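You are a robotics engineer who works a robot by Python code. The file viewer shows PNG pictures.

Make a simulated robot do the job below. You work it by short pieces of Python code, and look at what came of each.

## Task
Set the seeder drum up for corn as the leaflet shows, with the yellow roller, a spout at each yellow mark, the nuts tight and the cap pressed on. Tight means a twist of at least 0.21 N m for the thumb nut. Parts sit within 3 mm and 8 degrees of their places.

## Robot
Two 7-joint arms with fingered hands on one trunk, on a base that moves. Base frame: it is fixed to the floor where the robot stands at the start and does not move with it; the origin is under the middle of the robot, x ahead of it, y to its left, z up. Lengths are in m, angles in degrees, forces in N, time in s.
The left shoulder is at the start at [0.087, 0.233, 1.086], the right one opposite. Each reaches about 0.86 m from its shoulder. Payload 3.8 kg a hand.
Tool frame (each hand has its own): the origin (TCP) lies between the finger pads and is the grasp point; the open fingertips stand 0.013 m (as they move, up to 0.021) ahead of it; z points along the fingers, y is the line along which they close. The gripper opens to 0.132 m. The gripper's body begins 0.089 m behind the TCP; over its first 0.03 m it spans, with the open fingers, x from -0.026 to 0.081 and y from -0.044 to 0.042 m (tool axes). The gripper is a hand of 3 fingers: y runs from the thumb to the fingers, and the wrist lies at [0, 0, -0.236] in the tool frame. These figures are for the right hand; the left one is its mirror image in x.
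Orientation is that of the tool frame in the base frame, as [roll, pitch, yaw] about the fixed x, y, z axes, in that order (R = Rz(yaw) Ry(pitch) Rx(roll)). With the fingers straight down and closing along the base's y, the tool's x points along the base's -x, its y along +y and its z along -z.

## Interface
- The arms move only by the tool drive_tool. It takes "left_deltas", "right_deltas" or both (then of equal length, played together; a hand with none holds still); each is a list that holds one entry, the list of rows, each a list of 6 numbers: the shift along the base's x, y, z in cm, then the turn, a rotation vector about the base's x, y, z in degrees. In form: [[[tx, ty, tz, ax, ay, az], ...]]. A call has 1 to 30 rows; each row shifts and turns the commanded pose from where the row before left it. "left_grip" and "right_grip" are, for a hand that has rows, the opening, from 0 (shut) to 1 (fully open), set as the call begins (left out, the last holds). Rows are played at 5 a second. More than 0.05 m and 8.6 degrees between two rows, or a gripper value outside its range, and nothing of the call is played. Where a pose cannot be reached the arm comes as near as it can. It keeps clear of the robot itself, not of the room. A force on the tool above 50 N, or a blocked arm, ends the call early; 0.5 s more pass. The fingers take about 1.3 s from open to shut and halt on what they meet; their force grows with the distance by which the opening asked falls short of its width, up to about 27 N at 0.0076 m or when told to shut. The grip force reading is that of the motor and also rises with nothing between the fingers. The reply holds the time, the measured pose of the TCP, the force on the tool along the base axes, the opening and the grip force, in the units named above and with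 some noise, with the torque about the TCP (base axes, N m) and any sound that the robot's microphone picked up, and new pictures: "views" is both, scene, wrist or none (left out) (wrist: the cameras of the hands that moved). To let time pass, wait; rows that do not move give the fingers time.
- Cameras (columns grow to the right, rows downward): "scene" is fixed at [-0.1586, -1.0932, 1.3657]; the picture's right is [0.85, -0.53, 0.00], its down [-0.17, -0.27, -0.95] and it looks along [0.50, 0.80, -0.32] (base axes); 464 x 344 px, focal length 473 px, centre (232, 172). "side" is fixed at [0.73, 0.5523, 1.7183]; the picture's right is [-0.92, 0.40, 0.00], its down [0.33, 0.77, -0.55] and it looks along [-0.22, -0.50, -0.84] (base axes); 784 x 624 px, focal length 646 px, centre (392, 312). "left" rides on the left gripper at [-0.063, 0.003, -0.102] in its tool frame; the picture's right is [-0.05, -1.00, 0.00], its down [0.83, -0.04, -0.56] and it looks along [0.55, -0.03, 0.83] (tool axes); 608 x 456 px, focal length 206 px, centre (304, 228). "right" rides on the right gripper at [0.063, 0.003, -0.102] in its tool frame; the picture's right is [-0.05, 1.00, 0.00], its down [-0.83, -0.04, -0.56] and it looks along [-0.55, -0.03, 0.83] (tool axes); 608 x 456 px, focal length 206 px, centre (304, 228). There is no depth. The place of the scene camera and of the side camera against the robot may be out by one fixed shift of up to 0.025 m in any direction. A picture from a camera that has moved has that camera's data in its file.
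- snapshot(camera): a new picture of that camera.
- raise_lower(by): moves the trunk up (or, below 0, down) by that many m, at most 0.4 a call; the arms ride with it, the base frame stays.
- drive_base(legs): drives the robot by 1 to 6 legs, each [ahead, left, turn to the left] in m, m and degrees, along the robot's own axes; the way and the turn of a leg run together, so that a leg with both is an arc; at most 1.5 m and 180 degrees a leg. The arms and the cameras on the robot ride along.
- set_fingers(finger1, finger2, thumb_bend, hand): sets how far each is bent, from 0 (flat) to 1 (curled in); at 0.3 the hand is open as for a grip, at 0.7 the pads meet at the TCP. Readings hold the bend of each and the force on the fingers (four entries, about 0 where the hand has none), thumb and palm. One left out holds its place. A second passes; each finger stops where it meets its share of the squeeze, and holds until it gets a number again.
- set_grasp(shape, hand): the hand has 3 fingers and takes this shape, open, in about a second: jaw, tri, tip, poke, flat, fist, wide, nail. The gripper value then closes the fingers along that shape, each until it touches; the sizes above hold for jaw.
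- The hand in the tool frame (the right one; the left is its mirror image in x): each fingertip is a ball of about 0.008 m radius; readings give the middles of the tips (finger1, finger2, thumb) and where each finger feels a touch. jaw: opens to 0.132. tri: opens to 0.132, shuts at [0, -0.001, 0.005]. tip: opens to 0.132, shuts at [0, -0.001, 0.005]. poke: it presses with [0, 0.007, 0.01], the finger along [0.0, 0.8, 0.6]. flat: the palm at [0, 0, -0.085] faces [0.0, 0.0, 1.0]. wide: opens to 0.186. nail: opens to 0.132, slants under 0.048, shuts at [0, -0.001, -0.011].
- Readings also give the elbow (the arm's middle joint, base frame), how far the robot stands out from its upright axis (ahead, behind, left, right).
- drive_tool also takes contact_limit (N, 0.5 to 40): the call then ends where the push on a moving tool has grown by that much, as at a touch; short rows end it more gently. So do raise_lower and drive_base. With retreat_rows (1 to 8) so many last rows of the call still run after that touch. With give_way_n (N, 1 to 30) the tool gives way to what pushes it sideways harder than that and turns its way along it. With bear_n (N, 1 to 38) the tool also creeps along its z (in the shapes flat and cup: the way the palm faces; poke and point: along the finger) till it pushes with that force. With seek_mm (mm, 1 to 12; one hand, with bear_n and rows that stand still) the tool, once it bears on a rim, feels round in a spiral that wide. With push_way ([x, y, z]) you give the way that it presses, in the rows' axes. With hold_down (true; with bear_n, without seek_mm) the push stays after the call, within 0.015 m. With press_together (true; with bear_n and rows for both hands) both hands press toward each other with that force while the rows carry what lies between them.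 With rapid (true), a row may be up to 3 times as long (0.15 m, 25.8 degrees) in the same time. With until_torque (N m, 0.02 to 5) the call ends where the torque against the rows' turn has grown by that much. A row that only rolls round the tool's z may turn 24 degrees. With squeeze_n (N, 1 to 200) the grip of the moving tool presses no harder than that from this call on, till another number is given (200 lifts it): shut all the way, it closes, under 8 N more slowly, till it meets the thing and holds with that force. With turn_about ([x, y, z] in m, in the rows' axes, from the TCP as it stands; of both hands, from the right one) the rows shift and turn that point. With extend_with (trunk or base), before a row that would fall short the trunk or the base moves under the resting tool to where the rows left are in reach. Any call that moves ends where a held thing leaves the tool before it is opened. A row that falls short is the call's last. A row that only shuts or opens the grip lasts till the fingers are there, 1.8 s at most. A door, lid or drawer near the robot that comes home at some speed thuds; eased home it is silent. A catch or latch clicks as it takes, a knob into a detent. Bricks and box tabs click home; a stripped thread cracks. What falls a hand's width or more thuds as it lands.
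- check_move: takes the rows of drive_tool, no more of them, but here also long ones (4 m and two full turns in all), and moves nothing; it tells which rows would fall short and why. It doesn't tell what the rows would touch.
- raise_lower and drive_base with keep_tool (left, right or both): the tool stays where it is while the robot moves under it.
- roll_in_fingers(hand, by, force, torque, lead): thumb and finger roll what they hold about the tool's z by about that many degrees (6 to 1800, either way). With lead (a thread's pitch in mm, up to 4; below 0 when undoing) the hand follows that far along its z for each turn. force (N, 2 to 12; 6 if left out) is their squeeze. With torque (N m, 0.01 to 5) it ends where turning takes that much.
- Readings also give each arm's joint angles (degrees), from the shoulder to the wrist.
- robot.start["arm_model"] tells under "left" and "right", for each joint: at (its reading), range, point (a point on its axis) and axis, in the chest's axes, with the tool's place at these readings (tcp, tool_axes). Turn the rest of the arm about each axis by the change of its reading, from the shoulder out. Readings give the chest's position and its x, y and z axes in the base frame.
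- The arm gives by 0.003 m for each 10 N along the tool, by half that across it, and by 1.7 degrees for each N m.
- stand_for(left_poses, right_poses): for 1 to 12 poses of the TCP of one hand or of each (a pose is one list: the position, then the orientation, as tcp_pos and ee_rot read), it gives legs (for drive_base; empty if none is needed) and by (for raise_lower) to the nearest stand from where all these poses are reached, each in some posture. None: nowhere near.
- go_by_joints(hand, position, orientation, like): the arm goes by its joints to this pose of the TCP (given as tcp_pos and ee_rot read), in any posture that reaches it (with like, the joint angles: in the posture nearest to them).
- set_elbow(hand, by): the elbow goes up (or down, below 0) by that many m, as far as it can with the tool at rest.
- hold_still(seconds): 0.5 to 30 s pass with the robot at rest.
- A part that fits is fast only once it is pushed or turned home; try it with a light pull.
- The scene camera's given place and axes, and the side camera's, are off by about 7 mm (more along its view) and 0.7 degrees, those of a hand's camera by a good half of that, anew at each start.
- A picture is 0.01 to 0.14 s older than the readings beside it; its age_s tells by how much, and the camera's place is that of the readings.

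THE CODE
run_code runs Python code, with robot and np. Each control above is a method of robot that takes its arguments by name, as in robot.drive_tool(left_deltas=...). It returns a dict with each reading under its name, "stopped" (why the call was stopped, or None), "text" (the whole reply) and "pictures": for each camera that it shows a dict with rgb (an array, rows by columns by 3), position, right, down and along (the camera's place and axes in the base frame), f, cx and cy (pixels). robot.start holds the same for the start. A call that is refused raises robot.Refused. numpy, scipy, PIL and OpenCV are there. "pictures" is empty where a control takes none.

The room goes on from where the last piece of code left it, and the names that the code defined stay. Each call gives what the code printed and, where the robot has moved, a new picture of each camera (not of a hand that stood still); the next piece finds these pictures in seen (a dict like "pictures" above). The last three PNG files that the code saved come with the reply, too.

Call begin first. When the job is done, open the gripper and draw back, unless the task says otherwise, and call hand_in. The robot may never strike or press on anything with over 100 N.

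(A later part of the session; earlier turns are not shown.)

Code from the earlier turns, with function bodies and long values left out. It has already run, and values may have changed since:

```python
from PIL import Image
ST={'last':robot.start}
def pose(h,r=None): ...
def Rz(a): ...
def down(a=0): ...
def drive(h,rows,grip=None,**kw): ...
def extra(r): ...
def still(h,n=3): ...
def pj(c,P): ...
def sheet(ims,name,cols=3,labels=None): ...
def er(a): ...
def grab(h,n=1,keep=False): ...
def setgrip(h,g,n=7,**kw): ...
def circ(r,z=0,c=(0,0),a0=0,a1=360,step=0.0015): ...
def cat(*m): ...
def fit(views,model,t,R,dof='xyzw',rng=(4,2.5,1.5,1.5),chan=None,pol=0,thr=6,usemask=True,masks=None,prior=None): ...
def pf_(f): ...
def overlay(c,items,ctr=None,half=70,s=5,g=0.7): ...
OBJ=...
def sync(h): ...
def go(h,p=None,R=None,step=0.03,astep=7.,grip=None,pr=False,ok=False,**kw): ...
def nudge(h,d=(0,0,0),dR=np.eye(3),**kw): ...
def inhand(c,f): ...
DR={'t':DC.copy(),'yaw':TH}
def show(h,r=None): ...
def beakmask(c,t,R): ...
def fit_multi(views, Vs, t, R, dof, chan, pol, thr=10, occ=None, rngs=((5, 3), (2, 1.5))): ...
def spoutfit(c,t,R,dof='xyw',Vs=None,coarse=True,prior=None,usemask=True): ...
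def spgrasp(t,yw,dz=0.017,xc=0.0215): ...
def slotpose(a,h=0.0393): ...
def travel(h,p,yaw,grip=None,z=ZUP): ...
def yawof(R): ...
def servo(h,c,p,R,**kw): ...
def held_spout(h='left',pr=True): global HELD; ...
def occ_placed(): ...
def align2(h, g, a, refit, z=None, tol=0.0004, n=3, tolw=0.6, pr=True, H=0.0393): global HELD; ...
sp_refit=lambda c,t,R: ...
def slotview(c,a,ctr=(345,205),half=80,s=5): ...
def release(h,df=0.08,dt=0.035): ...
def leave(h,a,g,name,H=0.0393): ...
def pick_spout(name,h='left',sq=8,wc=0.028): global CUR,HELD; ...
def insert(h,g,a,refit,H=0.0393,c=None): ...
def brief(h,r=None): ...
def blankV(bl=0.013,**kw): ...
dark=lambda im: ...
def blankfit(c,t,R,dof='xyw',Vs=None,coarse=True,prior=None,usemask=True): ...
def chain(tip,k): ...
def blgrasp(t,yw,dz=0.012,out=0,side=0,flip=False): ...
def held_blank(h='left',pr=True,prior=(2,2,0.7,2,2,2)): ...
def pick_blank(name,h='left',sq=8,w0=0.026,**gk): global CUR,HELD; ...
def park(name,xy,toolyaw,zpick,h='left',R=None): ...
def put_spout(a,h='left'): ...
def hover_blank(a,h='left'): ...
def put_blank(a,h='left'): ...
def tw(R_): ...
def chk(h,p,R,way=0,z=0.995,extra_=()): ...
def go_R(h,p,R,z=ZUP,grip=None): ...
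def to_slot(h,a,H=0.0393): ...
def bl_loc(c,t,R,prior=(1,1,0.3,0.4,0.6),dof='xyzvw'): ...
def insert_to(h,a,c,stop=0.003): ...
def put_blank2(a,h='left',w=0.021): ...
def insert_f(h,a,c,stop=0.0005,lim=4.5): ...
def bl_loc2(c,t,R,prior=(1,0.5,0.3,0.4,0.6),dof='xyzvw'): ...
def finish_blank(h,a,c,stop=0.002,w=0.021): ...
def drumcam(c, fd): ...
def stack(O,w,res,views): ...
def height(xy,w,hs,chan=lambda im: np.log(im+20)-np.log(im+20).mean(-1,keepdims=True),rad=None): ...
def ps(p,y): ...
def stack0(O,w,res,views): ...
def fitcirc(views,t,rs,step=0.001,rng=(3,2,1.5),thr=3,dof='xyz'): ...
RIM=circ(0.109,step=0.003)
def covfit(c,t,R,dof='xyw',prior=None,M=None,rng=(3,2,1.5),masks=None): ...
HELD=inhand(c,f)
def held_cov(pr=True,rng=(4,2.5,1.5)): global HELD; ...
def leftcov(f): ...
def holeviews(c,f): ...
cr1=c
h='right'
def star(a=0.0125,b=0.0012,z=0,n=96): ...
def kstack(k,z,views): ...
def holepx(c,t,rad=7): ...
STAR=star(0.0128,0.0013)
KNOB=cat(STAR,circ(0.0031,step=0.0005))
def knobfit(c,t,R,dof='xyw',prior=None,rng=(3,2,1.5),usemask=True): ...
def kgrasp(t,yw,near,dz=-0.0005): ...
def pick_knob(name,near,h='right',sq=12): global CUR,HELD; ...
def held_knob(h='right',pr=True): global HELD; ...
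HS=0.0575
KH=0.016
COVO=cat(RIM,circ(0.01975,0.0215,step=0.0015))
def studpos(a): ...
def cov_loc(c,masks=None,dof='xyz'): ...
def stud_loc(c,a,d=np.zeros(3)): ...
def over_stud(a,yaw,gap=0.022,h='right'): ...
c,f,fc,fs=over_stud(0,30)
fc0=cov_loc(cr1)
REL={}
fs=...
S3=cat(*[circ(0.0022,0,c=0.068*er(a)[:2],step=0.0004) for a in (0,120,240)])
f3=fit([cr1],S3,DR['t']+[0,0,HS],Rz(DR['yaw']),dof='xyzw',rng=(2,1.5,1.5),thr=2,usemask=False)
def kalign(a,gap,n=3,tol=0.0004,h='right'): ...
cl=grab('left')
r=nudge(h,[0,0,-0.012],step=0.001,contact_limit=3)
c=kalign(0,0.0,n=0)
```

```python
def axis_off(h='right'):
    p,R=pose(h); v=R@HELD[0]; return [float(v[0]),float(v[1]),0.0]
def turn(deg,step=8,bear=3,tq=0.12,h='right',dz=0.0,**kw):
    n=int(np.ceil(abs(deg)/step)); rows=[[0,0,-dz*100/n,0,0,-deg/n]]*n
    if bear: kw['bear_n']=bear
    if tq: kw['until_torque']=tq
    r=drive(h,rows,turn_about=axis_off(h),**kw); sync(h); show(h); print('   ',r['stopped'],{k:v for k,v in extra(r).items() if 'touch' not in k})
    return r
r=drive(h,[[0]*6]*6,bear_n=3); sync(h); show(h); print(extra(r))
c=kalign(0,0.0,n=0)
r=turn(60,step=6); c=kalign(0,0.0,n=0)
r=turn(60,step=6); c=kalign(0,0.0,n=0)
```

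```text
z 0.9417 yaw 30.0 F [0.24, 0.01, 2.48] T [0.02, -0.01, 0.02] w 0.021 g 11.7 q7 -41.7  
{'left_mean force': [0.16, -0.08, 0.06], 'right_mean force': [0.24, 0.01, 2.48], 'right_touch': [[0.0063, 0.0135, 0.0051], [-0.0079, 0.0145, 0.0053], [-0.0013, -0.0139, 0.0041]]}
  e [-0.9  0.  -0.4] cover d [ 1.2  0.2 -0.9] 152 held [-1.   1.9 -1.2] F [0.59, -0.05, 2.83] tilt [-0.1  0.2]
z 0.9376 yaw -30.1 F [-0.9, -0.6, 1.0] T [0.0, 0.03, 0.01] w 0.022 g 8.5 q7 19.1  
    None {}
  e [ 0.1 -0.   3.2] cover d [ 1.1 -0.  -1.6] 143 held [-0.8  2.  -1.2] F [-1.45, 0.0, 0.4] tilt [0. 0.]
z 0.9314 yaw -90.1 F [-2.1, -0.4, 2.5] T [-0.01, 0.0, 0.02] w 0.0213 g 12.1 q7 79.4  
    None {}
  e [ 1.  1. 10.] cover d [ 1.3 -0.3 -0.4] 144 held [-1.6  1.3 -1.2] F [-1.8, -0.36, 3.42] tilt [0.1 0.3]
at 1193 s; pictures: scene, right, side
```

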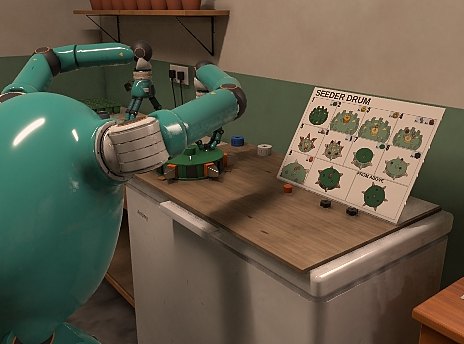

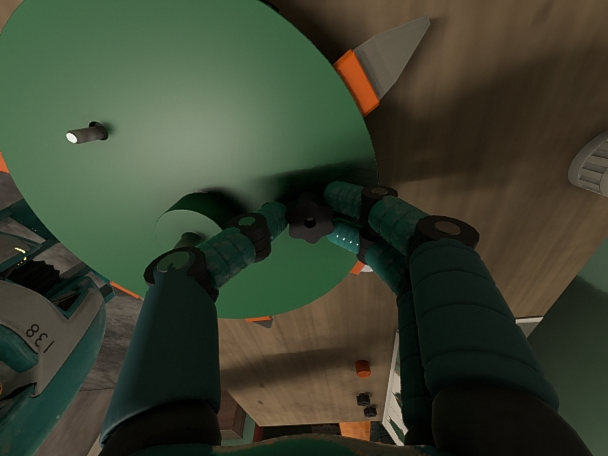

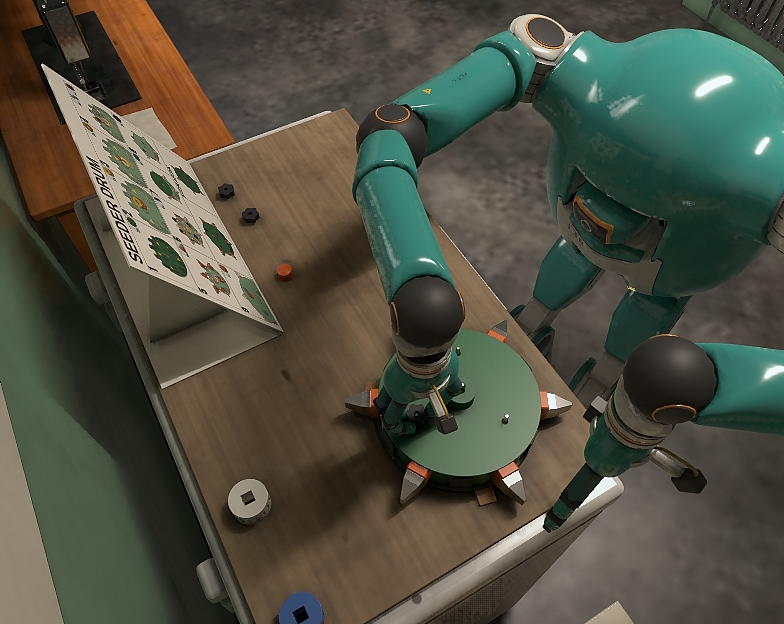

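```python
F=np.array(ST['last'][h+'_mean force']); nudge(h,np.r_[F[:2],0]*0.0004)
r=turn(70,step=7); c=kalign(0,0.0,n=0); f=c['fit']; print(pf_(f)); print(pf_(knobfit(c,f['t'],f['R'],dof='xyzw',usemask=False)))
cl=grab('left'); sheet([overlay(c,[(KNOB,f['t'],f['R'])],ctr=(308,215),half=55,s=7,g=0.5),overlay(cl,[(STAR,c['fit']['t'],c['fit']['R']),(circ(0.003),studpos(0)-[0,0,0.0125],np.eye(3))],ctr=pj(cl,studpos(0)),half=38,s=10,g=0.5)],'a.png',2)
```

```text
z 0.9311 yaw -160.0 F [-1.6, 2.2, 2.8] T [-0.01, 0.01, 0.03] w 0.0213 g 12.1 q7 148.7  
    None {}
  e [ 1.6  0.3 10.2] cover d [ 2.7 -1.1 -0.5] 167 held [-1.5  1.5 -1.2] F [-1.34, 1.95, 3.2] tilt [ 0.1 -0.3]
t [0.5465 0.2326 0.9328] yaw -93.92 tilt [-0.2  0.1] n 123/128 rms 0.43 sd [0.08 0.08 0.68]
t [0.5475 0.2331 0.9347] yaw -94.09 tilt [-0.2  0.1] n 129/130 rms 0.25 sd [0.18 0.09 0.31 0.45]
at 1197 s; pictures: scene, right, side, a.png
```

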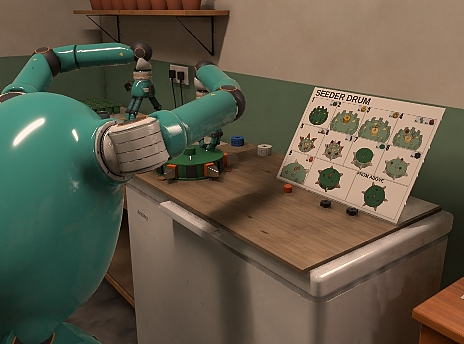

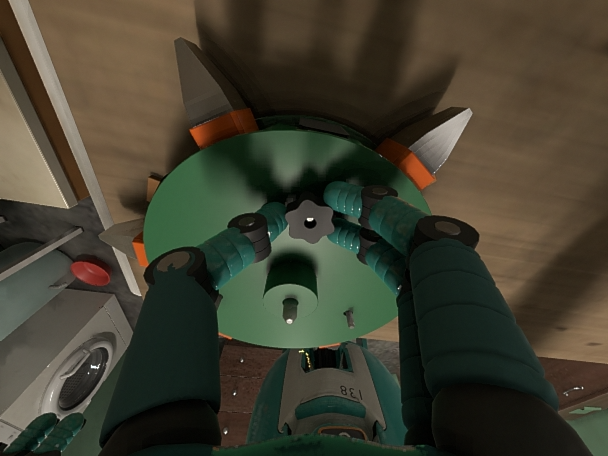

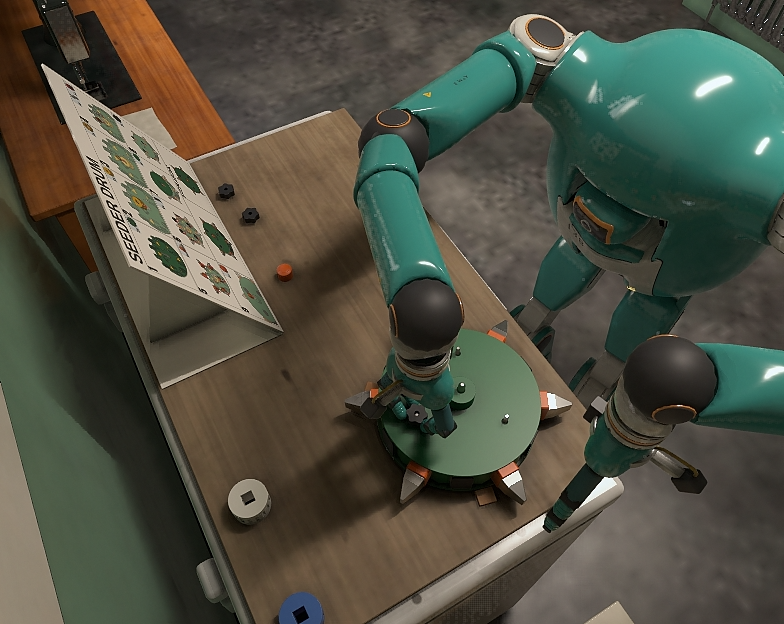

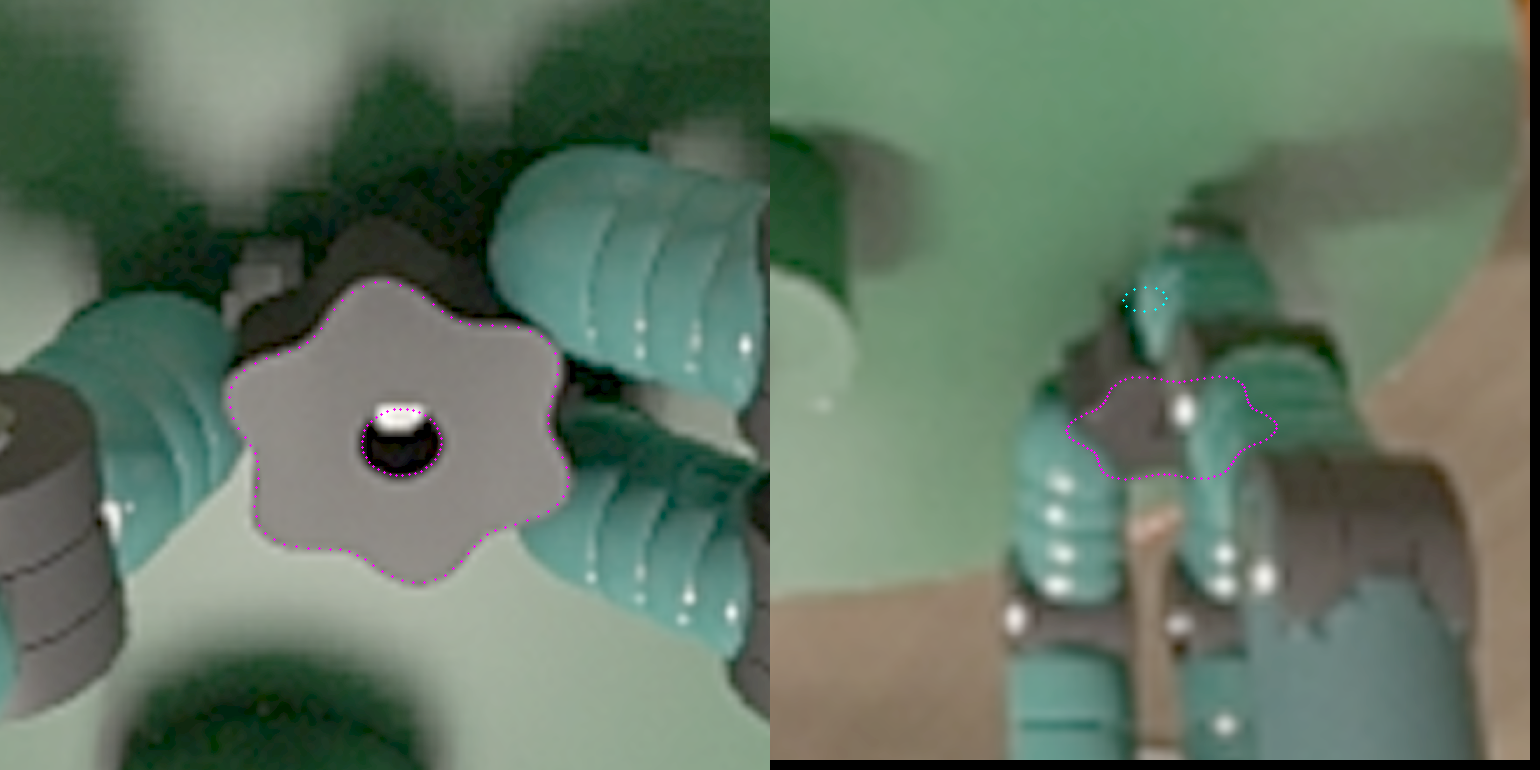

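```python
F=np.array(ST['last'][h+'_mean force']); z0=pose(h)[0][2]
nudge(h,np.r_[F[:2],0]*0.0003+[0,0,0.001]); still(h,1); show(h)
r=nudge(h,[0,0,0.002],step=0.0005,contact_limit=3); still(h,1); show(h); print((pose(h)[0][2]-z0)*1000)
c=kalign(0,0.0,n=0)
```

```text
z 0.9314 yaw -159.9 F [-0.83, 1.24, 0.98] T [0.01, -0.05, 0.03] w 0.0211 g 12.1 q7 148.6  
z 0.9319 yaw -159.8 F [-0.57, 0.1, -1.77] T [0.02, 0.01, 0.04] w 0.0209 g 11.5 q7 148.5  
0.6999999999999229
  e [1.3 0.2 9.5] cover d [ 1.9 -0.9 -1.1] 171 held [-1.   1.7 -1.2] F [-0.22, -0.49, -1.83] tilt [ 0.1 -0.2]
at 1200 s; pictures: scene, side
```

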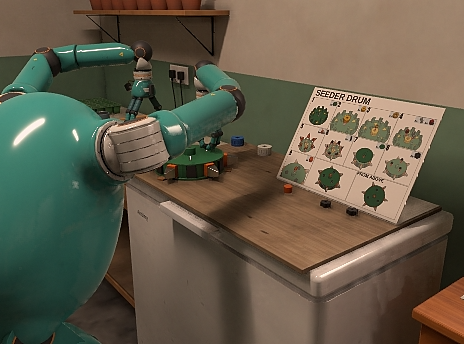

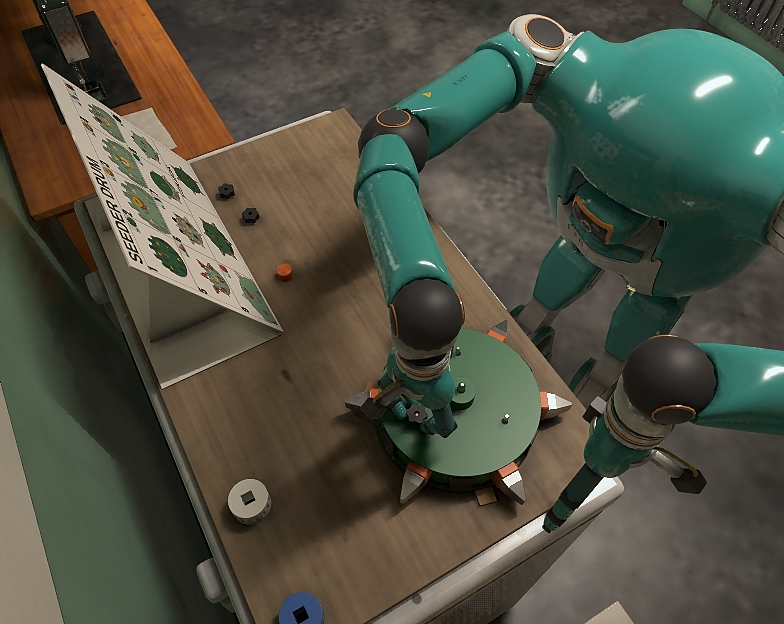

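```python
KN=np.array([-0.0003,0.0022,-0.0012])
def regrip(ymax,sq=12,h='right',zt=None,w=0.034):
    # open, turn back to the best grip angle under ymax, centre on the nut by the camera, shut
    global HELD
    c,f=held_knob(pr=False); t,kyaw=f['t'].copy(),f['yaw']
    setgrip(h,w/0.132,3); sync(h)
    y0=YAW[0]; kyw=y0+((kyaw-y0+30)%60-30); y1=kyw+60*np.floor((ymax-kyw)/60)
    n=int(np.ceil(abs(y1-y0)/90))
    for i in range(1,n+1):
        R=down(y0+(y1-y0)*i/n); go(h,t-R@KN+[0,0,0.001],R,astep=8.4)
    YAW[0]=y1
    c=grab(h); fc=cov_loc(c); f=knobfit(c,t,Rz(kyaw),usemask=False,rng=(4,3,2,1.5)); f3=knobfit(c,f['t'],f['R'],dof='xyzw',usemask=False)
    print(' free nut',pf_(f),' top over cover (size) %.1f'%((f3['t'][2]-fc['t'][2])*1000),'turned back %.1f'%((f['yaw']-kyaw+30)%60-30),'cover d',((fc['t']-OBJ['cover'][1])*1000).round(1))
    assert f['n']>70
    p=f['t']-c['Rf']@KN; servo(h,c,p,down(y1))
    c=grab(h); f=knobfit(c,f['t'],f['R'],usemask=False); HELD=inhand(c,f)
    r=drive(h,[[0]*6]*5,0.0,squeeze_n=sq); c,f=held_knob()
    F=np.array(ST['last'][h+'_mean force'])
    if np.linalg.norm(F[:2])>1.2: nudge(h,np.r_[F[:2],0]*0.0004); c,f=held_knob()
    return c,f
def stroke(ymin,step=5,tq=0.10,bear=2,h='right'):
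    while YAW[0]-ymin>3:
        d=min(YAW[0]-ymin,90); y0=yawof(pose(h)[1]); r=turn(d,step=step,bear=bear,tq=tq); YAW[0]+=(yawof(pose(h)[1])-y0+180)%360-180
        if r['stopped']: return True
        F=np.array(r[h+'_contact_force'])
        if np.linalg.norm(F[:2])>2: nudge(h,np.r_[F[:2],0]*0.0003)
    return False
YAW=[-159.8]
nudge(h,[0,0,-0.001]); c,f=regrip(35)
st=stroke(-160); c,f=held_knob(); print(st,YAW)
```

```text
free nut t [0.5461 0.2326 0.9328] yaw -94.64 tilt [0. 0.] n 109/123 rms 0.42 sd [0.08 0.07 0.74]  top over cover (size) 21.0 turned back -0.3 cover d [ 1.3 -1.3 -1. ]
 held t [0.5463 0.2338 0.9326] yaw -93.40 tilt [0. 0.] n 82/122 rms 0.39 sd [0.09 0.08 0.78] [ 0.1  2.5 -1.3] [-0.1, -0.25, 0.19] [4.8, 3.6, 0.0, 0.1, 8.8, 0.0]
z 0.9302 yaw -64.3 F [2.7, -1.8, 2.9] T [-0.03, -0.03, 0.03] w 0.0192 g 12.0 q7 53.8  
    None {}
z 0.9300 yaw -154.3 F [-1.2, -3.0, 0.9] T [-0.04, -0.02, 0.04] w 0.0192 g 11.9 q7 142.8  
    None {}
z 0.9300 yaw -159.6 F [0.4, -0.3, 0.3] T [-0.04, 0.02, 0.07] w 0.0192 g 11.8 q7 148.2  
    None {}
 held t [0.5452 0.2326 0.932 ] yaw 85.35 tilt [-0.1  0. ] n 104/134 rms 0.44 sd [0.08 0.08 0.69] [-0.7  2.6 -1.3] [0.82, 0.55, 0.46] [7.9, 6.2, 0.0, 0.0, 11.8, 0.0]
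False [np.float64(-160.01999999999998)]
at 1222 s; pictures: scene, side
```

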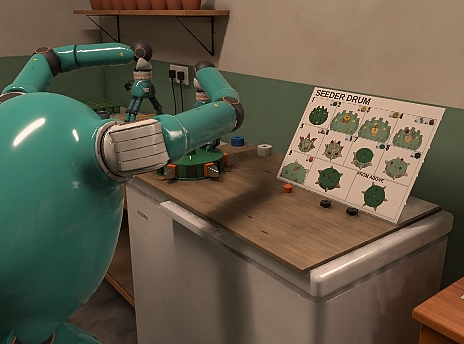

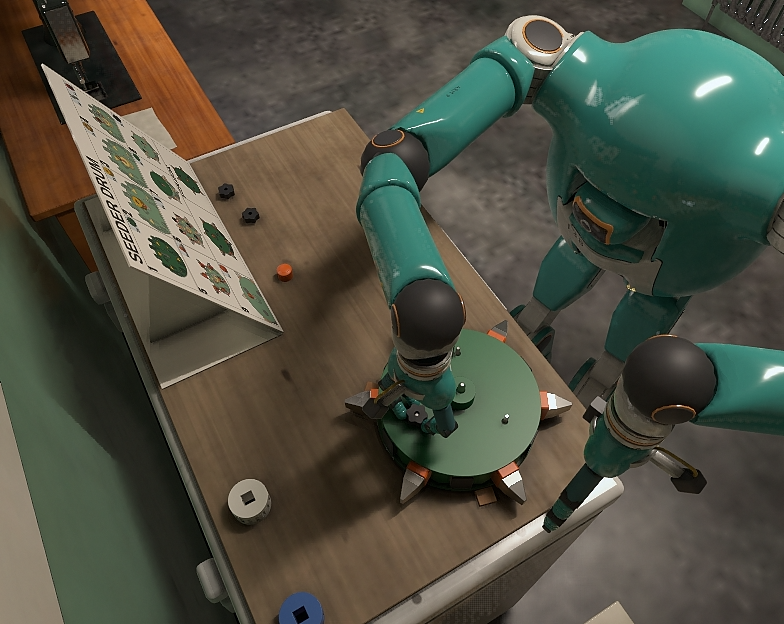

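```python
for i in range(3):
    c,f=regrip(35); st=stroke(-157); c,f=held_knob(); print(i,st,YAW)
    if st: break
```

```text
free nut t [0.5464 0.2333 0.932 ] yaw 86.71 tilt [0. 0.] n 86/124 rms 0.41 sd [0.08 0.08 0.84]  top over cover (size) 20.2 turned back 1.3 cover d [ 1.3 -1.4 -0.4]
 held t [0.5468 0.2336 0.9302] yaw 87.47 tilt [-0.1  0. ] n 75/119 rms 0.42 sd [0.1  0.1  0.92] [-1.5  1.9 -0.9] [-0.07, -0.09, 0.42] [5.6, 5.3, 0.1, 0.0, 11.2, 0.1]
z 0.9291 yaw -64.7 F [-0.6, -1.8, 2.6] T [-0.02, -0.01, 0.04] w 0.021 g 11.8 q7 53.1  
    None {}
z 0.9295 yaw -154.8 F [-2.7, -2.0, 3.2] T [-0.01, 0.02, 0.03] w 0.0209 g 11.4 q7 141.4  
    None {}
 held t [0.5448 0.2319 0.9309] yaw -90.34 tilt [ 0.1 -0. ] n 76/133 rms 0.43 sd [0.08 0.1  0.78] [-2.6  2.4 -0.9] [-1.69, -2.61, 2.6] [5.8, 8.3, 0.0, 0.0, 10.1, 0.1]
0 False [np.float64(-154.63)]
 free nut t [0.5454 0.2342 0.9309] yaw -88.05 tilt [0. 0.] n 83/126 rms 0.43 sd [0.09 0.08 0.83]  top over cover (size) 20.0 turned back 2.2 cover d [ 0.4 -0.5 -0.9]
 held t [0.5467 0.2341 0.9305] yaw -90.35 tilt [ 0. -0.] n 78/123 rms 0.41 sd [0.09 0.08 0.84] [-1.1  3.  -0.6] [0.21, -1.05, 0.23] [4.3, 3.5, 0.0, 0.0, 8.7, 0.0]
z 0.9295 yaw -60.5 F [-1.0, -2.9, 3.7] T [0.0, -0.05, -0.01] w 0.0207 g 11.9 q7 49.3  
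    None {}
z 0.9281 yaw -150.4 F [-1.5, -3.6, 2.0] T [-0.05, 0.0, 0.02] w 0.0207 g 12.2 q7 137.5  
    None {}
z 0.9280 yaw -157.1 F [1.3, 0.3, 3.0] T [-0.02, -0.01, 0.0] w 0.0208 g 11.8 q7 144.6  
    None {}
 held t [0.5441 0.2318 0.929 ] yaw 87.26 tilt [ 0.  -0.1] n 67/120 rms 0.33 sd [0.09 0.08 0.75] [-2.5  3.3 -0.6] [0.84, 0.37, 2.89] [7.4, 6.9, 0.0, 0.0, 11.4, 0.0]
1 False [np.float64(-157.00999999999996)]
 free nut t [0.5419 0.232  0.929 ] yaw 88.76 tilt [0. 0.] n 38/47 rms 0.34 sd [0.1  0.13 0.97]  top over cover (size) 22.6 turned back 1.4 cover d [ 0.5 -0.4 -0.6]
Traceback (most recent call last):
  File "code158", line 2, in <module>
    c,f=regrip(35); st=stroke(-157); c,f=held_knob(); print(i,st,YAW)
        ~~~~~~^^^^
  File "code157", line 14, in regrip
    assert f['n']>70
           ^^^^^^^^^
AssertionError
at 1274 s; pictures: scene, right, side
```

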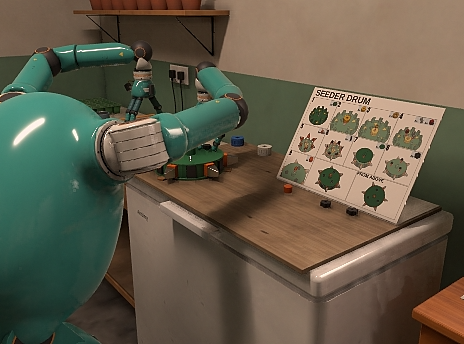

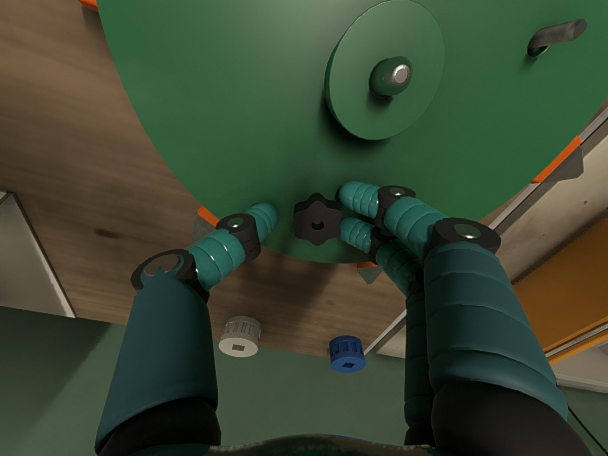

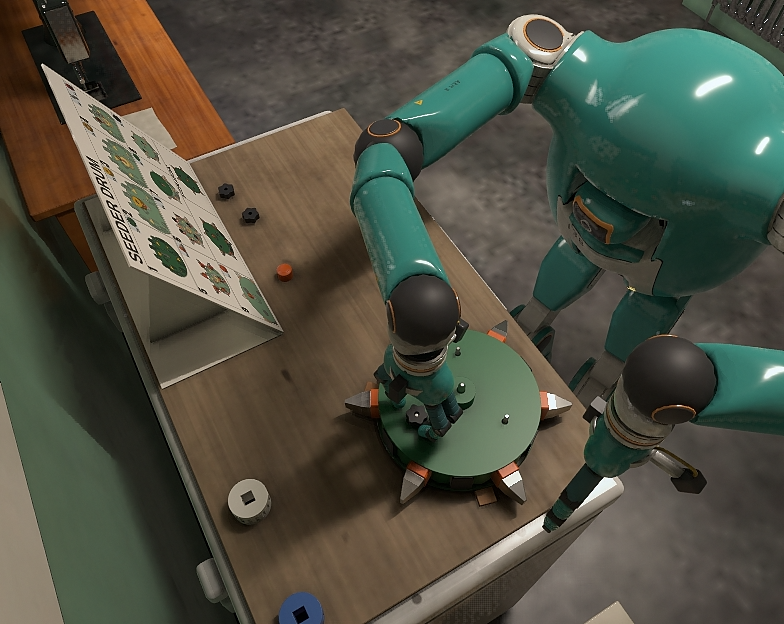

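```python
STAR=star(0.01302,0.00133); KNOB=cat(STAR,circ(0.00315,step=0.0005))
def nut_on(c,a,htop,kyaw,pr=True):
    fc=cov_loc(c); ax=fc['t']+np.r_[REL[a][:2],0]; best=None
    for dh in (-0.002,0,0.002):
        f=fit([c],KNOB,ax+[0,0,htop+dh],Rz(kyaw),dof='xyzw',rng=(3,2,1.5),thr=2,prior=[0.4,0.4,5,20],usemask=False)
        if best is None or f['n']>best['n']: best=f
    f=best; f['M']=KNOB; f['h']=f['t'][2]-fc['t'][2]; f['fc']=fc; f['ax']=ax
    if pr: print(' nut top over cover %.1f'%(f['h']*1000),'off axis',((f['t']-ax)[:2]*1000).round(1),'yaw %.1f'%(f['yaw']%60),'n',f['n'],f.get('N'),f['rms'],'in hand',(inhand(c,f)[0]*1000).round(1),'cover d',((fc['t']-OBJ['cover'][1])*1000).round(1))
    return f
c=grab(h); f=nut_on(c,0,0.0175,88); show(h)
cl=grab('left'); sheet([overlay(c,[(KNOB,f['t'],f['R'])],ctr=(308,215),half=55,s=7,g=0.5),overlay(cl,[(STAR,f['t'],f['R'])],ctr=pj(cl,studpos(0)),half=38,s=10,g=0.5)],'a.png',2)
```

```text
nut top over cover 17.5 off axis [-0.9  0.1] yaw 27.4 n 120 132 0.25 in hand [-1.8  5.3 -2.8] cover d [ 0.5 -0.4 -0.5]
z 0.9292 yaw 27.0 F [0.09, -0.13, 0.01] T [0.0, -0.04, 0.03] w 0.0336 g 0.1 q7 -37.6
at 1275 s; pictures: scene, side, a.png
```

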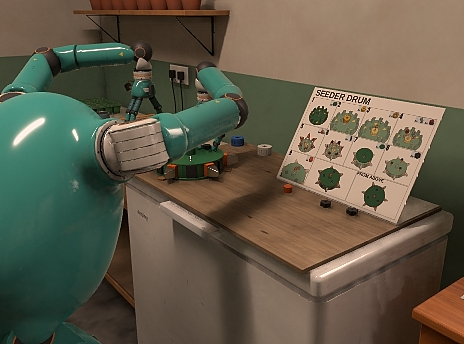

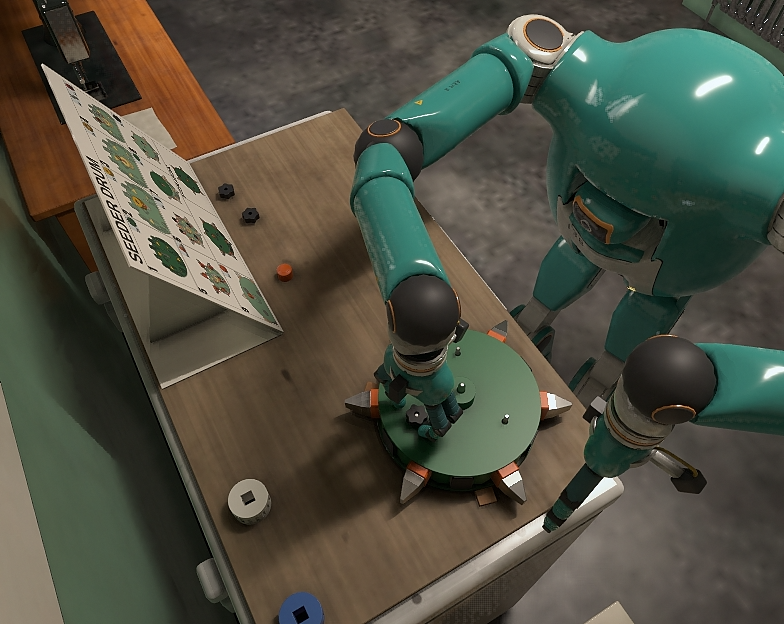

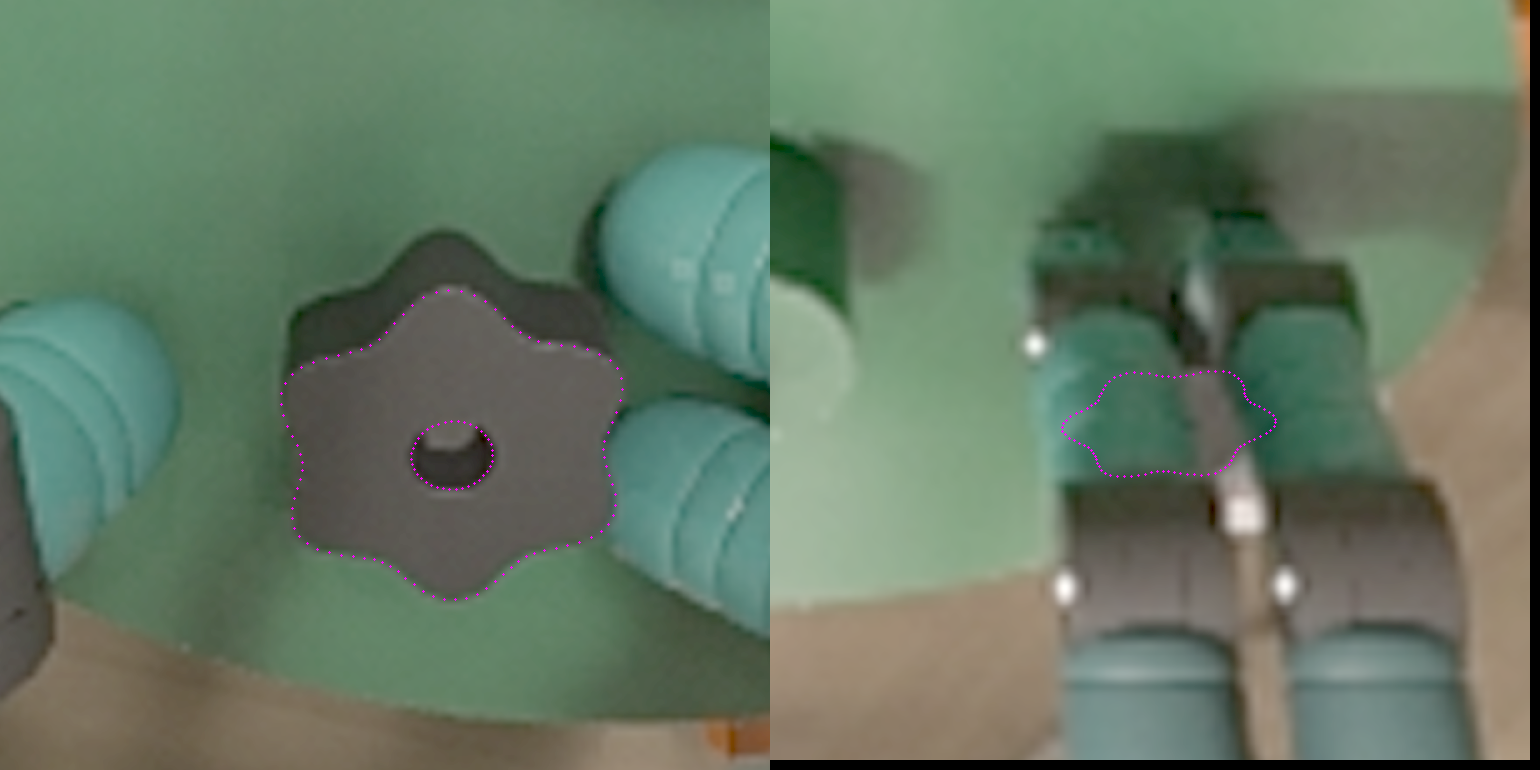

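```python
NS=dict(a=0,h=0.0175,yaw=87.4)
KN=np.array([-0.0002,0.0022,-0.0005])
def nut(pr=True,h='right'):
    global HELD
    c=grab(h); f=nut_on(c,NS['a'],NS['h'],NS['yaw'],pr); 
    if f['n']>80: NS['h']=float(np.clip(0.5*NS['h']+0.5*f['h'],0.0155,0.021)); NS['yaw']=f['yaw']; HELD=inhand(c,f)
    else: print('  (weak fit)')
    c['fit']=f; return c,f
def regrip(ymax,sq=12,h='right',w=0.036,opened=False):
    if not opened: setgrip(h,w/0.132,3); sync(h)
    c,f=nut(); t=f['t'].copy(); t[2]=f['fc']['t'][2]+NS['h']
    y0=YAW[0]; kyw=y0+((NS['yaw']-y0+30)%60-30); y1=kyw+60*np.floor((ymax-kyw)/60)
    n=int(np.ceil(abs(y1-y0)/90))
    for i in range(1,n+1):
        R=down(y0+(y1-y0)*i/n); go(h,t-R@KN+[0,0,0.002],R,astep=8.4)
    YAW[0]=y1
    for i in range(3):
        c,f=nut(pr=i==0); assert f['n']>70
        t=f['t'].copy(); t[2]=f['fc']['t'][2]+NS['h']; p=t-c['Rf']@KN
        if i and np.linalg.norm(p-c['pf'])<0.0008 or i==2: break
        servo(h,c,p,down(y1))
    r=drive(h,[[0]*6]*5,0.0,squeeze_n=sq); c,f=nut(); F=np.array(ST['last'][h+'_mean force'])
    if np.linalg.norm(F[:2])>1.2: nudge(h,np.r_[F[:2],0]*0.0004); c,f=nut(pr=False)
    print('  gripped F',ST['last'][h+'_mean force'],ST['last'][h+'_finger forces'])
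    return c,f
def axis_off(h='right'):
    p,R=pose(h); v=R@KN; return [float(v[0]),float(v[1]),0.0]
def stroke(ymin,step=5,tq=0.10,bear=None,h='right'):
    while YAW[0]-ymin>3:
        d=min(YAW[0]-ymin,95); y0=yawof(pose(h)[1]); r=turn(d,step=step,bear=bear,tq=tq,dz=0.001*d/360); dy=(yawof(pose(h)[1])-y0+180)%360-180; YAW[0]+=dy; NS['yaw']+=dy
        if r['stopped']: return True
        F=np.array(r[h+'_contact_force'])
        if np.linalg.norm(F[:2])>2: nudge(h,np.r_[F[:2],0]*0.0003)
    return False
YAW=[27.0]
c,f=regrip(35,opened=True); st=stroke(-157); print(st,YAW)
for i in range(2):
    if st: break
    c,f=regrip(35); st=stroke(-157); print(i,st,YAW)
c,f=nut()
```

```text
nut top over cover 17.5 off axis [-0.9  0.1] yaw 27.5 n 123 133 0.27 in hand [-1.8  5.3 -2.9] cover d [ 0.5 -0.4 -0.5]
 nut top over cover 17.4 off axis [-0.8  0.2] yaw 27.4 n 128 130 0.25 in hand [-0.2  4.1  2.3] cover d [ 1.1 -1.2 -0.9]
 nut top over cover 17.4 off axis [-0.8  0.1] yaw 27.5 n 120 129 0.27 in hand [-0.2  2.3 -0.3] cover d [ 2.  -1.  -0.8]
  gripped F [-0.45, -0.38, 0.03] [4.9, 5.3, 0.0, 0.1, 10.3, 0.0]
z 0.9302 yaw -67.6 F [0.0, 0.1, -0.1] T [0.01, 0.04, 0.02] w 0.0207 g 8.6 q7 56.6  
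    None {}
z 0.9306 yaw -156.9 F [1.6, -1.4, 0.1] T [0.01, -0.02, 0.0] w 0.0211 g 12.3 q7 145.1  
    None {}
False [np.float64(-156.94)]
 nut top over cover 17.4 off axis [-1.  -0.1] yaw 26.8 n 119 131 0.36 in hand [-0.2  1.6 -0. ] cover d [ 1.  -0.1  0. ]
 nut top over cover 16.7 off axis [-0.7  0. ] yaw 26.8 n 132 134 0.26 in hand [0.1 2.8 2.4] cover d [ 0.4  0.4 -0.3]
 nut top over cover 16.8 off axis [-0.8  0.2] yaw 27.1 n 118 128 0.23 in hand [-0.7  2.1 -0.7] cover d [ 1.2 -0.7 -0.1]
  gripped F [-0.42, -0.18, 0.25] [4.3, 6.0, 0.1, 0.0, 10.1, 0.0]
z 0.9305 yaw -68.5 F [2.3, 2.1, 0.2] T [-0.02, -0.01, 0.03] w 0.0216 g 12.1 q7 58.0  
    None {}
z 0.9306 yaw -156.8 F [1.4, -1.1, 0.9] T [-0.03, 0.0, 0.0] w 0.0212 g 11.7 q7 145.0  
    None {}
0 False [np.float64(-157.0)]
 nut top over cover 17.3 off axis [-0.7 -0.3] yaw 27.7 n 114 127 0.36 in hand [ 0.1  3.6 -0.6] cover d [ 1.1 -0.2 -0.3]
 nut top over cover 16.3 off axis [-0.8  0.1] yaw 27.9 n 132 135 0.26 in hand [0.  2.9 3. ] cover d [ 1.  -0.7 -1.6]
 nut top over cover 16.2 off axis [-0.7  0.1] yaw 27.8 n 120 131 0.26 in hand [-0.2  2.2  0. ] cover d [ 1.  -0.9 -0.8]
  gripped F [-0.69, 0.48, 0.37] [4.8, 3.5, 0.0, 0.0, 7.8, 0.0]
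z 0.9302 yaw -67.2 F [-1.1, 0.5, 0.5] T [-0.01, -0.02, 0.05] w 0.022 g 11.8 q7 56.5  
    None {}
z 0.9296 yaw -157.0 F [0.0, 0.2, -0.3] T [0.0, 0.0, 0.02] w 0.022 g 11.8 q7 145.4  
    None {}
1 False [np.float64(-157.04000000000002)]
 nut top over cover 16.1 off axis [-1.2 -0.1] yaw 27.0 n 115 124 0.3 in hand [-0.3  2.2 -0.7] cover d [ 1.4 -0.6 -0.7]
at 1331 s; pictures: scene, right, side
```

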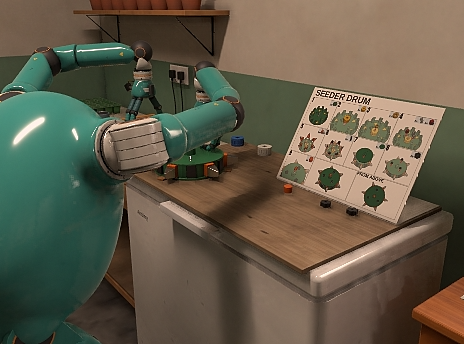

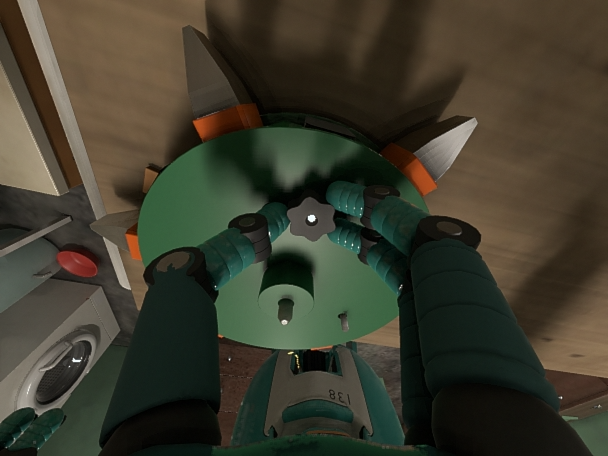

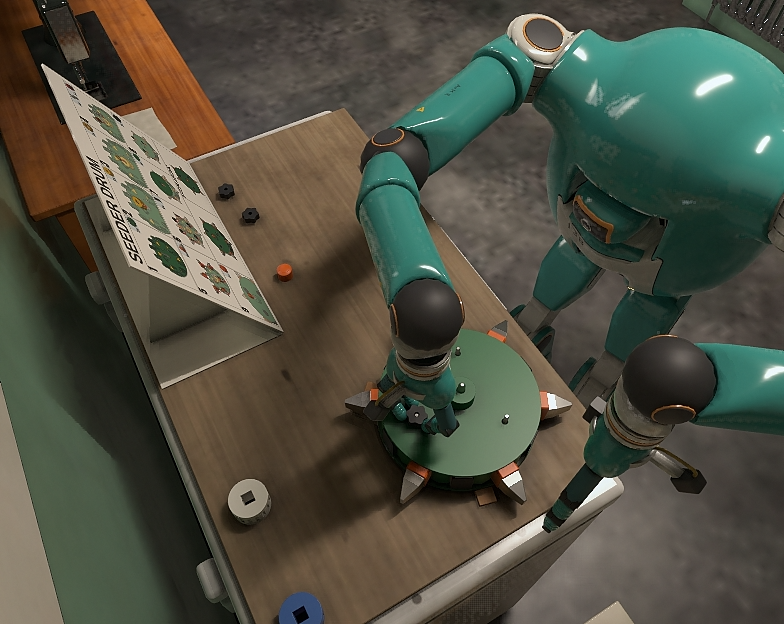

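```python
def stroke(ymin,step=5,tq=0.10,bear=None,h='right'):
    while YAW[0]-ymin>3:
        d=min(YAW[0]-ymin,95,step*30); y0=yawof(pose(h)[1]); r=turn(d,step=step,bear=bear,tq=tq,dz=0.001*d/360); dy=(yawof(pose(h)[1])-y0+180)%360-180; YAW[0]+=dy; NS['yaw']+=dy
        if r['stopped']: return True
        F=np.array(r[h+'_contact_force'])
        if np.linalg.norm(F[:2])>2: nudge(h,np.r_[F[:2],0]*0.0003)
    return False
def torque(n=6,h='right'):
    T=[];F=[]
    for i in range(n):
        r=drive(h,[[0]*6]); T.append(r[h+'_wrist_torque']); F.append(r[h+'_contact_force'])
    T=np.array(T);F=np.array(F); off=np.array(axis_off(h)); Tz=T[:,2]-np.cross(off,F.mean(0))[2]
    return Tz.mean(),Tz.std()/np.sqrt(n),F.mean(0)
for i in range(2):
    c,f=regrip(35,sq=16); st=stroke(-157,step=3,tq=0.09); print(i,st,YAW)
    if st: break
print(torque()); c,f=nut()
```

```text
nut top over cover 16.6 off axis [-0.9 -0.1] yaw 27.1 n 116 126 0.37 in hand [ 0.1  2.3 -0.1] cover d [ 1.8  0.2 -0.4]
 nut top over cover 16.0 off axis [-0.8  0.1] yaw 27.3 n 129 132 0.26 in hand [0.2 3.8 1.3] cover d [ 0.7  0.2 -1.2]
 nut top over cover 15.9 off axis [-0.8  0.2] yaw 27.4 n 116 128 0.26 in hand [ 0.4  2.6 -0.8] cover d [ 1.2 -0.9 -1.1]
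  gripped F [-0.05, -0.37, -0.33] [7.3, 6.1, 0.1, 0.1, 13.8, 0.0]
z 0.9293 yaw -63.2 F [0.5, 0.6, -0.2] T [0.02, -0.06, 0.02] w 0.021 g 16.1 q7 52.4  
    None {}
z 0.9287 yaw -153.2 F [-1.5, 0.2, 1.1] T [-0.01, 0.03, 0.02] w 0.0219 g 16.2 q7 141.3  
    None {}
z 0.9287 yaw -157.3 F [-0.8, 0.4, 0.6] T [-0.01, 0.02, 0.04] w 0.022 g 15.5 q7 145.5  
    None {}
0 False [np.float64(-156.97000000000006)]
 nut top over cover 16.0 off axis [-0.9 -0.1] yaw 27.2 n 109 115 0.36 in hand [ 0.3  2.3 -2. ] cover d [ 2.1 -0.6 -0.4]
 nut top over cover 15.4 off axis [-0.8  0.1] yaw 27.4 n 119 126 0.27 in hand [0.1 3.7 2.6] cover d [ 0.9 -0.9 -1.1]
 nut top over cover 15.2 off axis [-0.6  0. ] yaw 27.3 n 107 121 0.25 in hand [ 0.   2.4 -0.8] cover d [-0.1 -0.9 -1.5]
  gripped F [-0.02, 0.08, -0.07] [4.8, 5.2, 0.1, 0.0, 9.9, 0.0]
z 0.9290 yaw -63.0 F [0.0, -1.3, -0.5] T [0.01, 0.0, 0.05] w 0.021 g 15.6 q7 52.5  
    None {}
z 0.9295 yaw -124.9 F [-1.2, -0.4, 0.8] T [-0.01, -0.05, 0.11] w 0.0211 g 15.5 q7 113.6 stopped in row 23 (right hand): the torque grew by the amount asked; the commanded pose is now the measured on 
    stopped in row 23 (right hand): the torque grew by the amount asked; the commanded pose is now the measured one {'stopped in row 23 (right hand)': 'the torque grew by the amount asked; the commanded pose is now the measured one'}
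1 True [np.float64(-124.87000000000003)]
(np.float64(0.07636106369435115), np.float64(0.0038490017945975053), array([-0.0833,  0.25  ,  0.1167]))
 nut top over cover 15.8 off axis [-1.  -0.3] yaw 6.0 n 114 122 0.24 in hand [-0.7  2.1 -1.2] cover d [ 1.  -0.4 -0.7]
at 1386 s; pictures: scene, right, side
```

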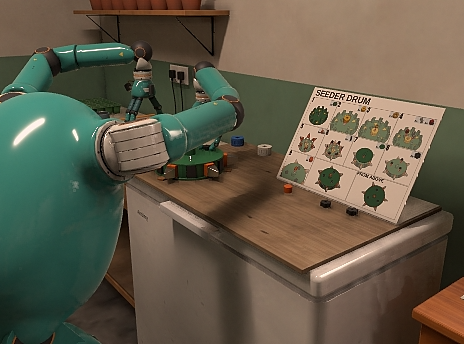

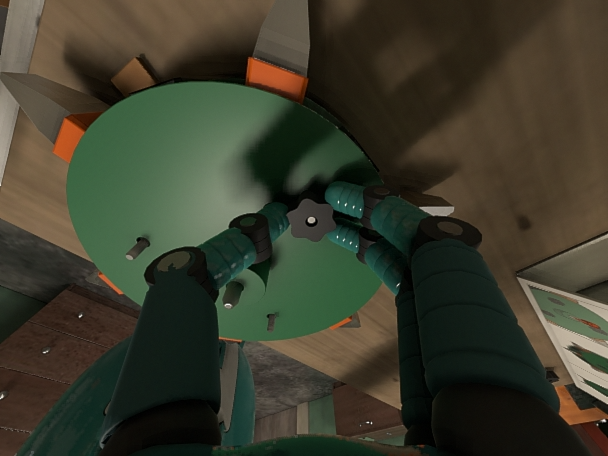

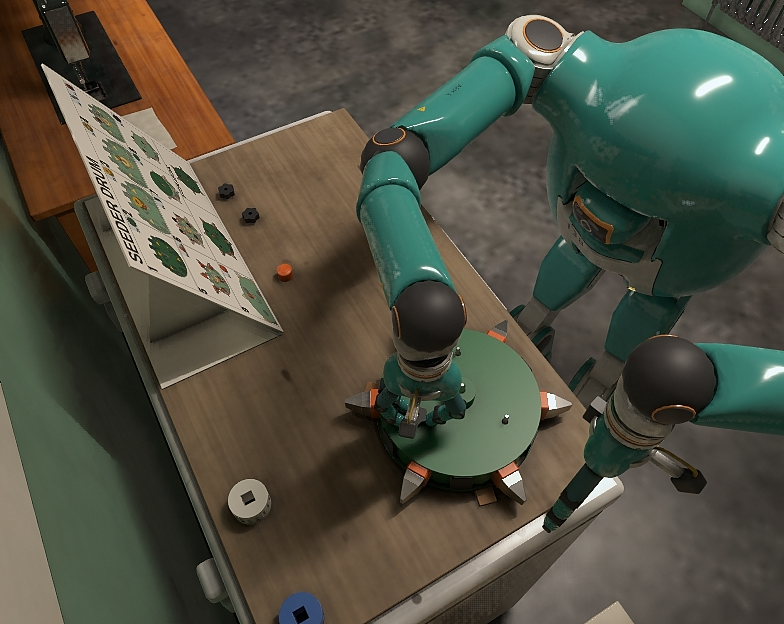

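```python
KN=np.array([-0.0002,0.0022,0.0003])
c,f=regrip(35,sq=27); T0=torque(); print('zero',T0)
def tighten(target=0.27,d=4,nmax=10,T0=0.0,h='right'):
    out=[]
    for i in range(nmax):
        y0=yawof(pose(h)[1])
        r=drive(h,[[0,0,0,0,0,-d/2]]*2+[[0]*6],turn_about=axis_off(h)); sync(h); Tl=r[h+'_wrist_torque'][2]
        dy=(yawof(pose(h)[1])-y0+180)%360-180; YAW[0]+=dy; NS['yaw']+=dy*0.6
        T,sd,F=torque(3); c,f=nut(pr=False)
        print(' hand %.1f nut %.1f lag %.1f T %.3f (first %.2f) F %s w %.4f'%(YAW[0],f['yaw'],(f['yaw']-YAW[0]+30)%60-30,T-T0,Tl,F.round(1),ST['last'][h+'_width']),ST['last'][h+'_finger forces'],{k:v for k,v in extra(r).items() if 'touch' not in k and 'mean' not in k},f['n'])
        out.append((YAW[0],f['yaw'],T-T0))
        if T-T0>=target: break
        if np.linalg.norm(F[:2])>2.5: nudge(h,np.r_[F[:2],0]*0.0003)
    return out
out=tighten(0.27,4,9,T0[0])
```

```text
nut top over cover 15.9 off axis [-1.  -0.3] yaw 6.8 n 110 121 0.22 in hand [-0.6  2.2 -1.3] cover d [ 1.1 -0.4 -0.7]
 nut top over cover 15.0 off axis [-0.4 -0.1] yaw 7.0 n 114 122 0.25 in hand [0.4 3.1 3.3] cover d [ 1.1 -0.6 -0.6]
 nut top over cover 15.1 off axis [-0.4 -0.1] yaw 6.6 n 109 121 0.3 in hand [-0.4  2.4 -0.2] cover d [ 0.4 -0.  -0.4]
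  gripped F [-0.91, -0.78, 0.07] [13.4, 13.5, 0.1, 0.0, 24.6, 0.0]
zero (np.float64(-0.011329988639261879), np.float64(0.008819171036881969), array([-0.5833, -0.6333, -0.2   ]))
 hand 3.1 nut -53.6 lag 3.2 T 0.099 (first 0.11) F [-2.3  1.  -0.8] w 0.0221 [15.5, 13.0, 0.0, 0.0, 22.8, 0.0] {} 99
 hand -0.9 nut -56.8 lag 4.1 T 0.180 (first 0.18) F [-0.6  0.2 -0.2] w 0.0221 [15.9, 12.3, 0.0, 0.1, 22.9, 0.1] {} 102
 hand -4.6 nut -59.8 lag 4.8 T 0.176 (first 0.19) F [-2.3  0.5  0.2] w 0.0221 [16.6, 12.5, 0.1, 0.0, 22.8, 0.0] {} 100
 hand -8.4 nut -63.5 lag 4.8 T 0.198 (first 0.19) F [-1.7 -0.9  0.1] w 0.0222 [15.9, 12.5, 0.1, 0.0, 23.3, 0.0] {} 98
 hand -12.5 nut -67.0 lag 5.4 T 0.167 (first 0.21) F [-0.6 -0.2  0.1] w 0.0222 [16.0, 12.9, 0.0, 0.1, 23.2, 0.1] {} 99
 hand -16.5 nut -70.3 lag 6.2 T 0.190 (first 0.21) F [-2.   0.8  0.3] w 0.0221 [17.3, 12.9, 0.0, 0.0, 23.5, 0.0] {} 107
 hand -20.3 nut -73.9 lag 6.4 T 0.219 (first 0.21) F [-2.   1.5 -0.5] w 0.0220 [17.3, 12.4, 0.0, 0.0, 22.4, 0.0] {} 109
 hand -24.4 nut -77.1 lag 7.3 T 0.233 (first 0.20) F [-0.7  0.1  0.1] w 0.0220 [15.9, 12.6, 0.0, 0.0, 22.2, 0.1] {} 108
 hand -28.3 nut -80.4 lag 7.9 T 0.227 (first 0.21) F [-0.4  0.5  0.1] w 0.0220 [16.1, 13.0, 0.1, 0.1, 22.3, 0.1] {} 107
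at 1418 s; pictures: scene, right, side
```

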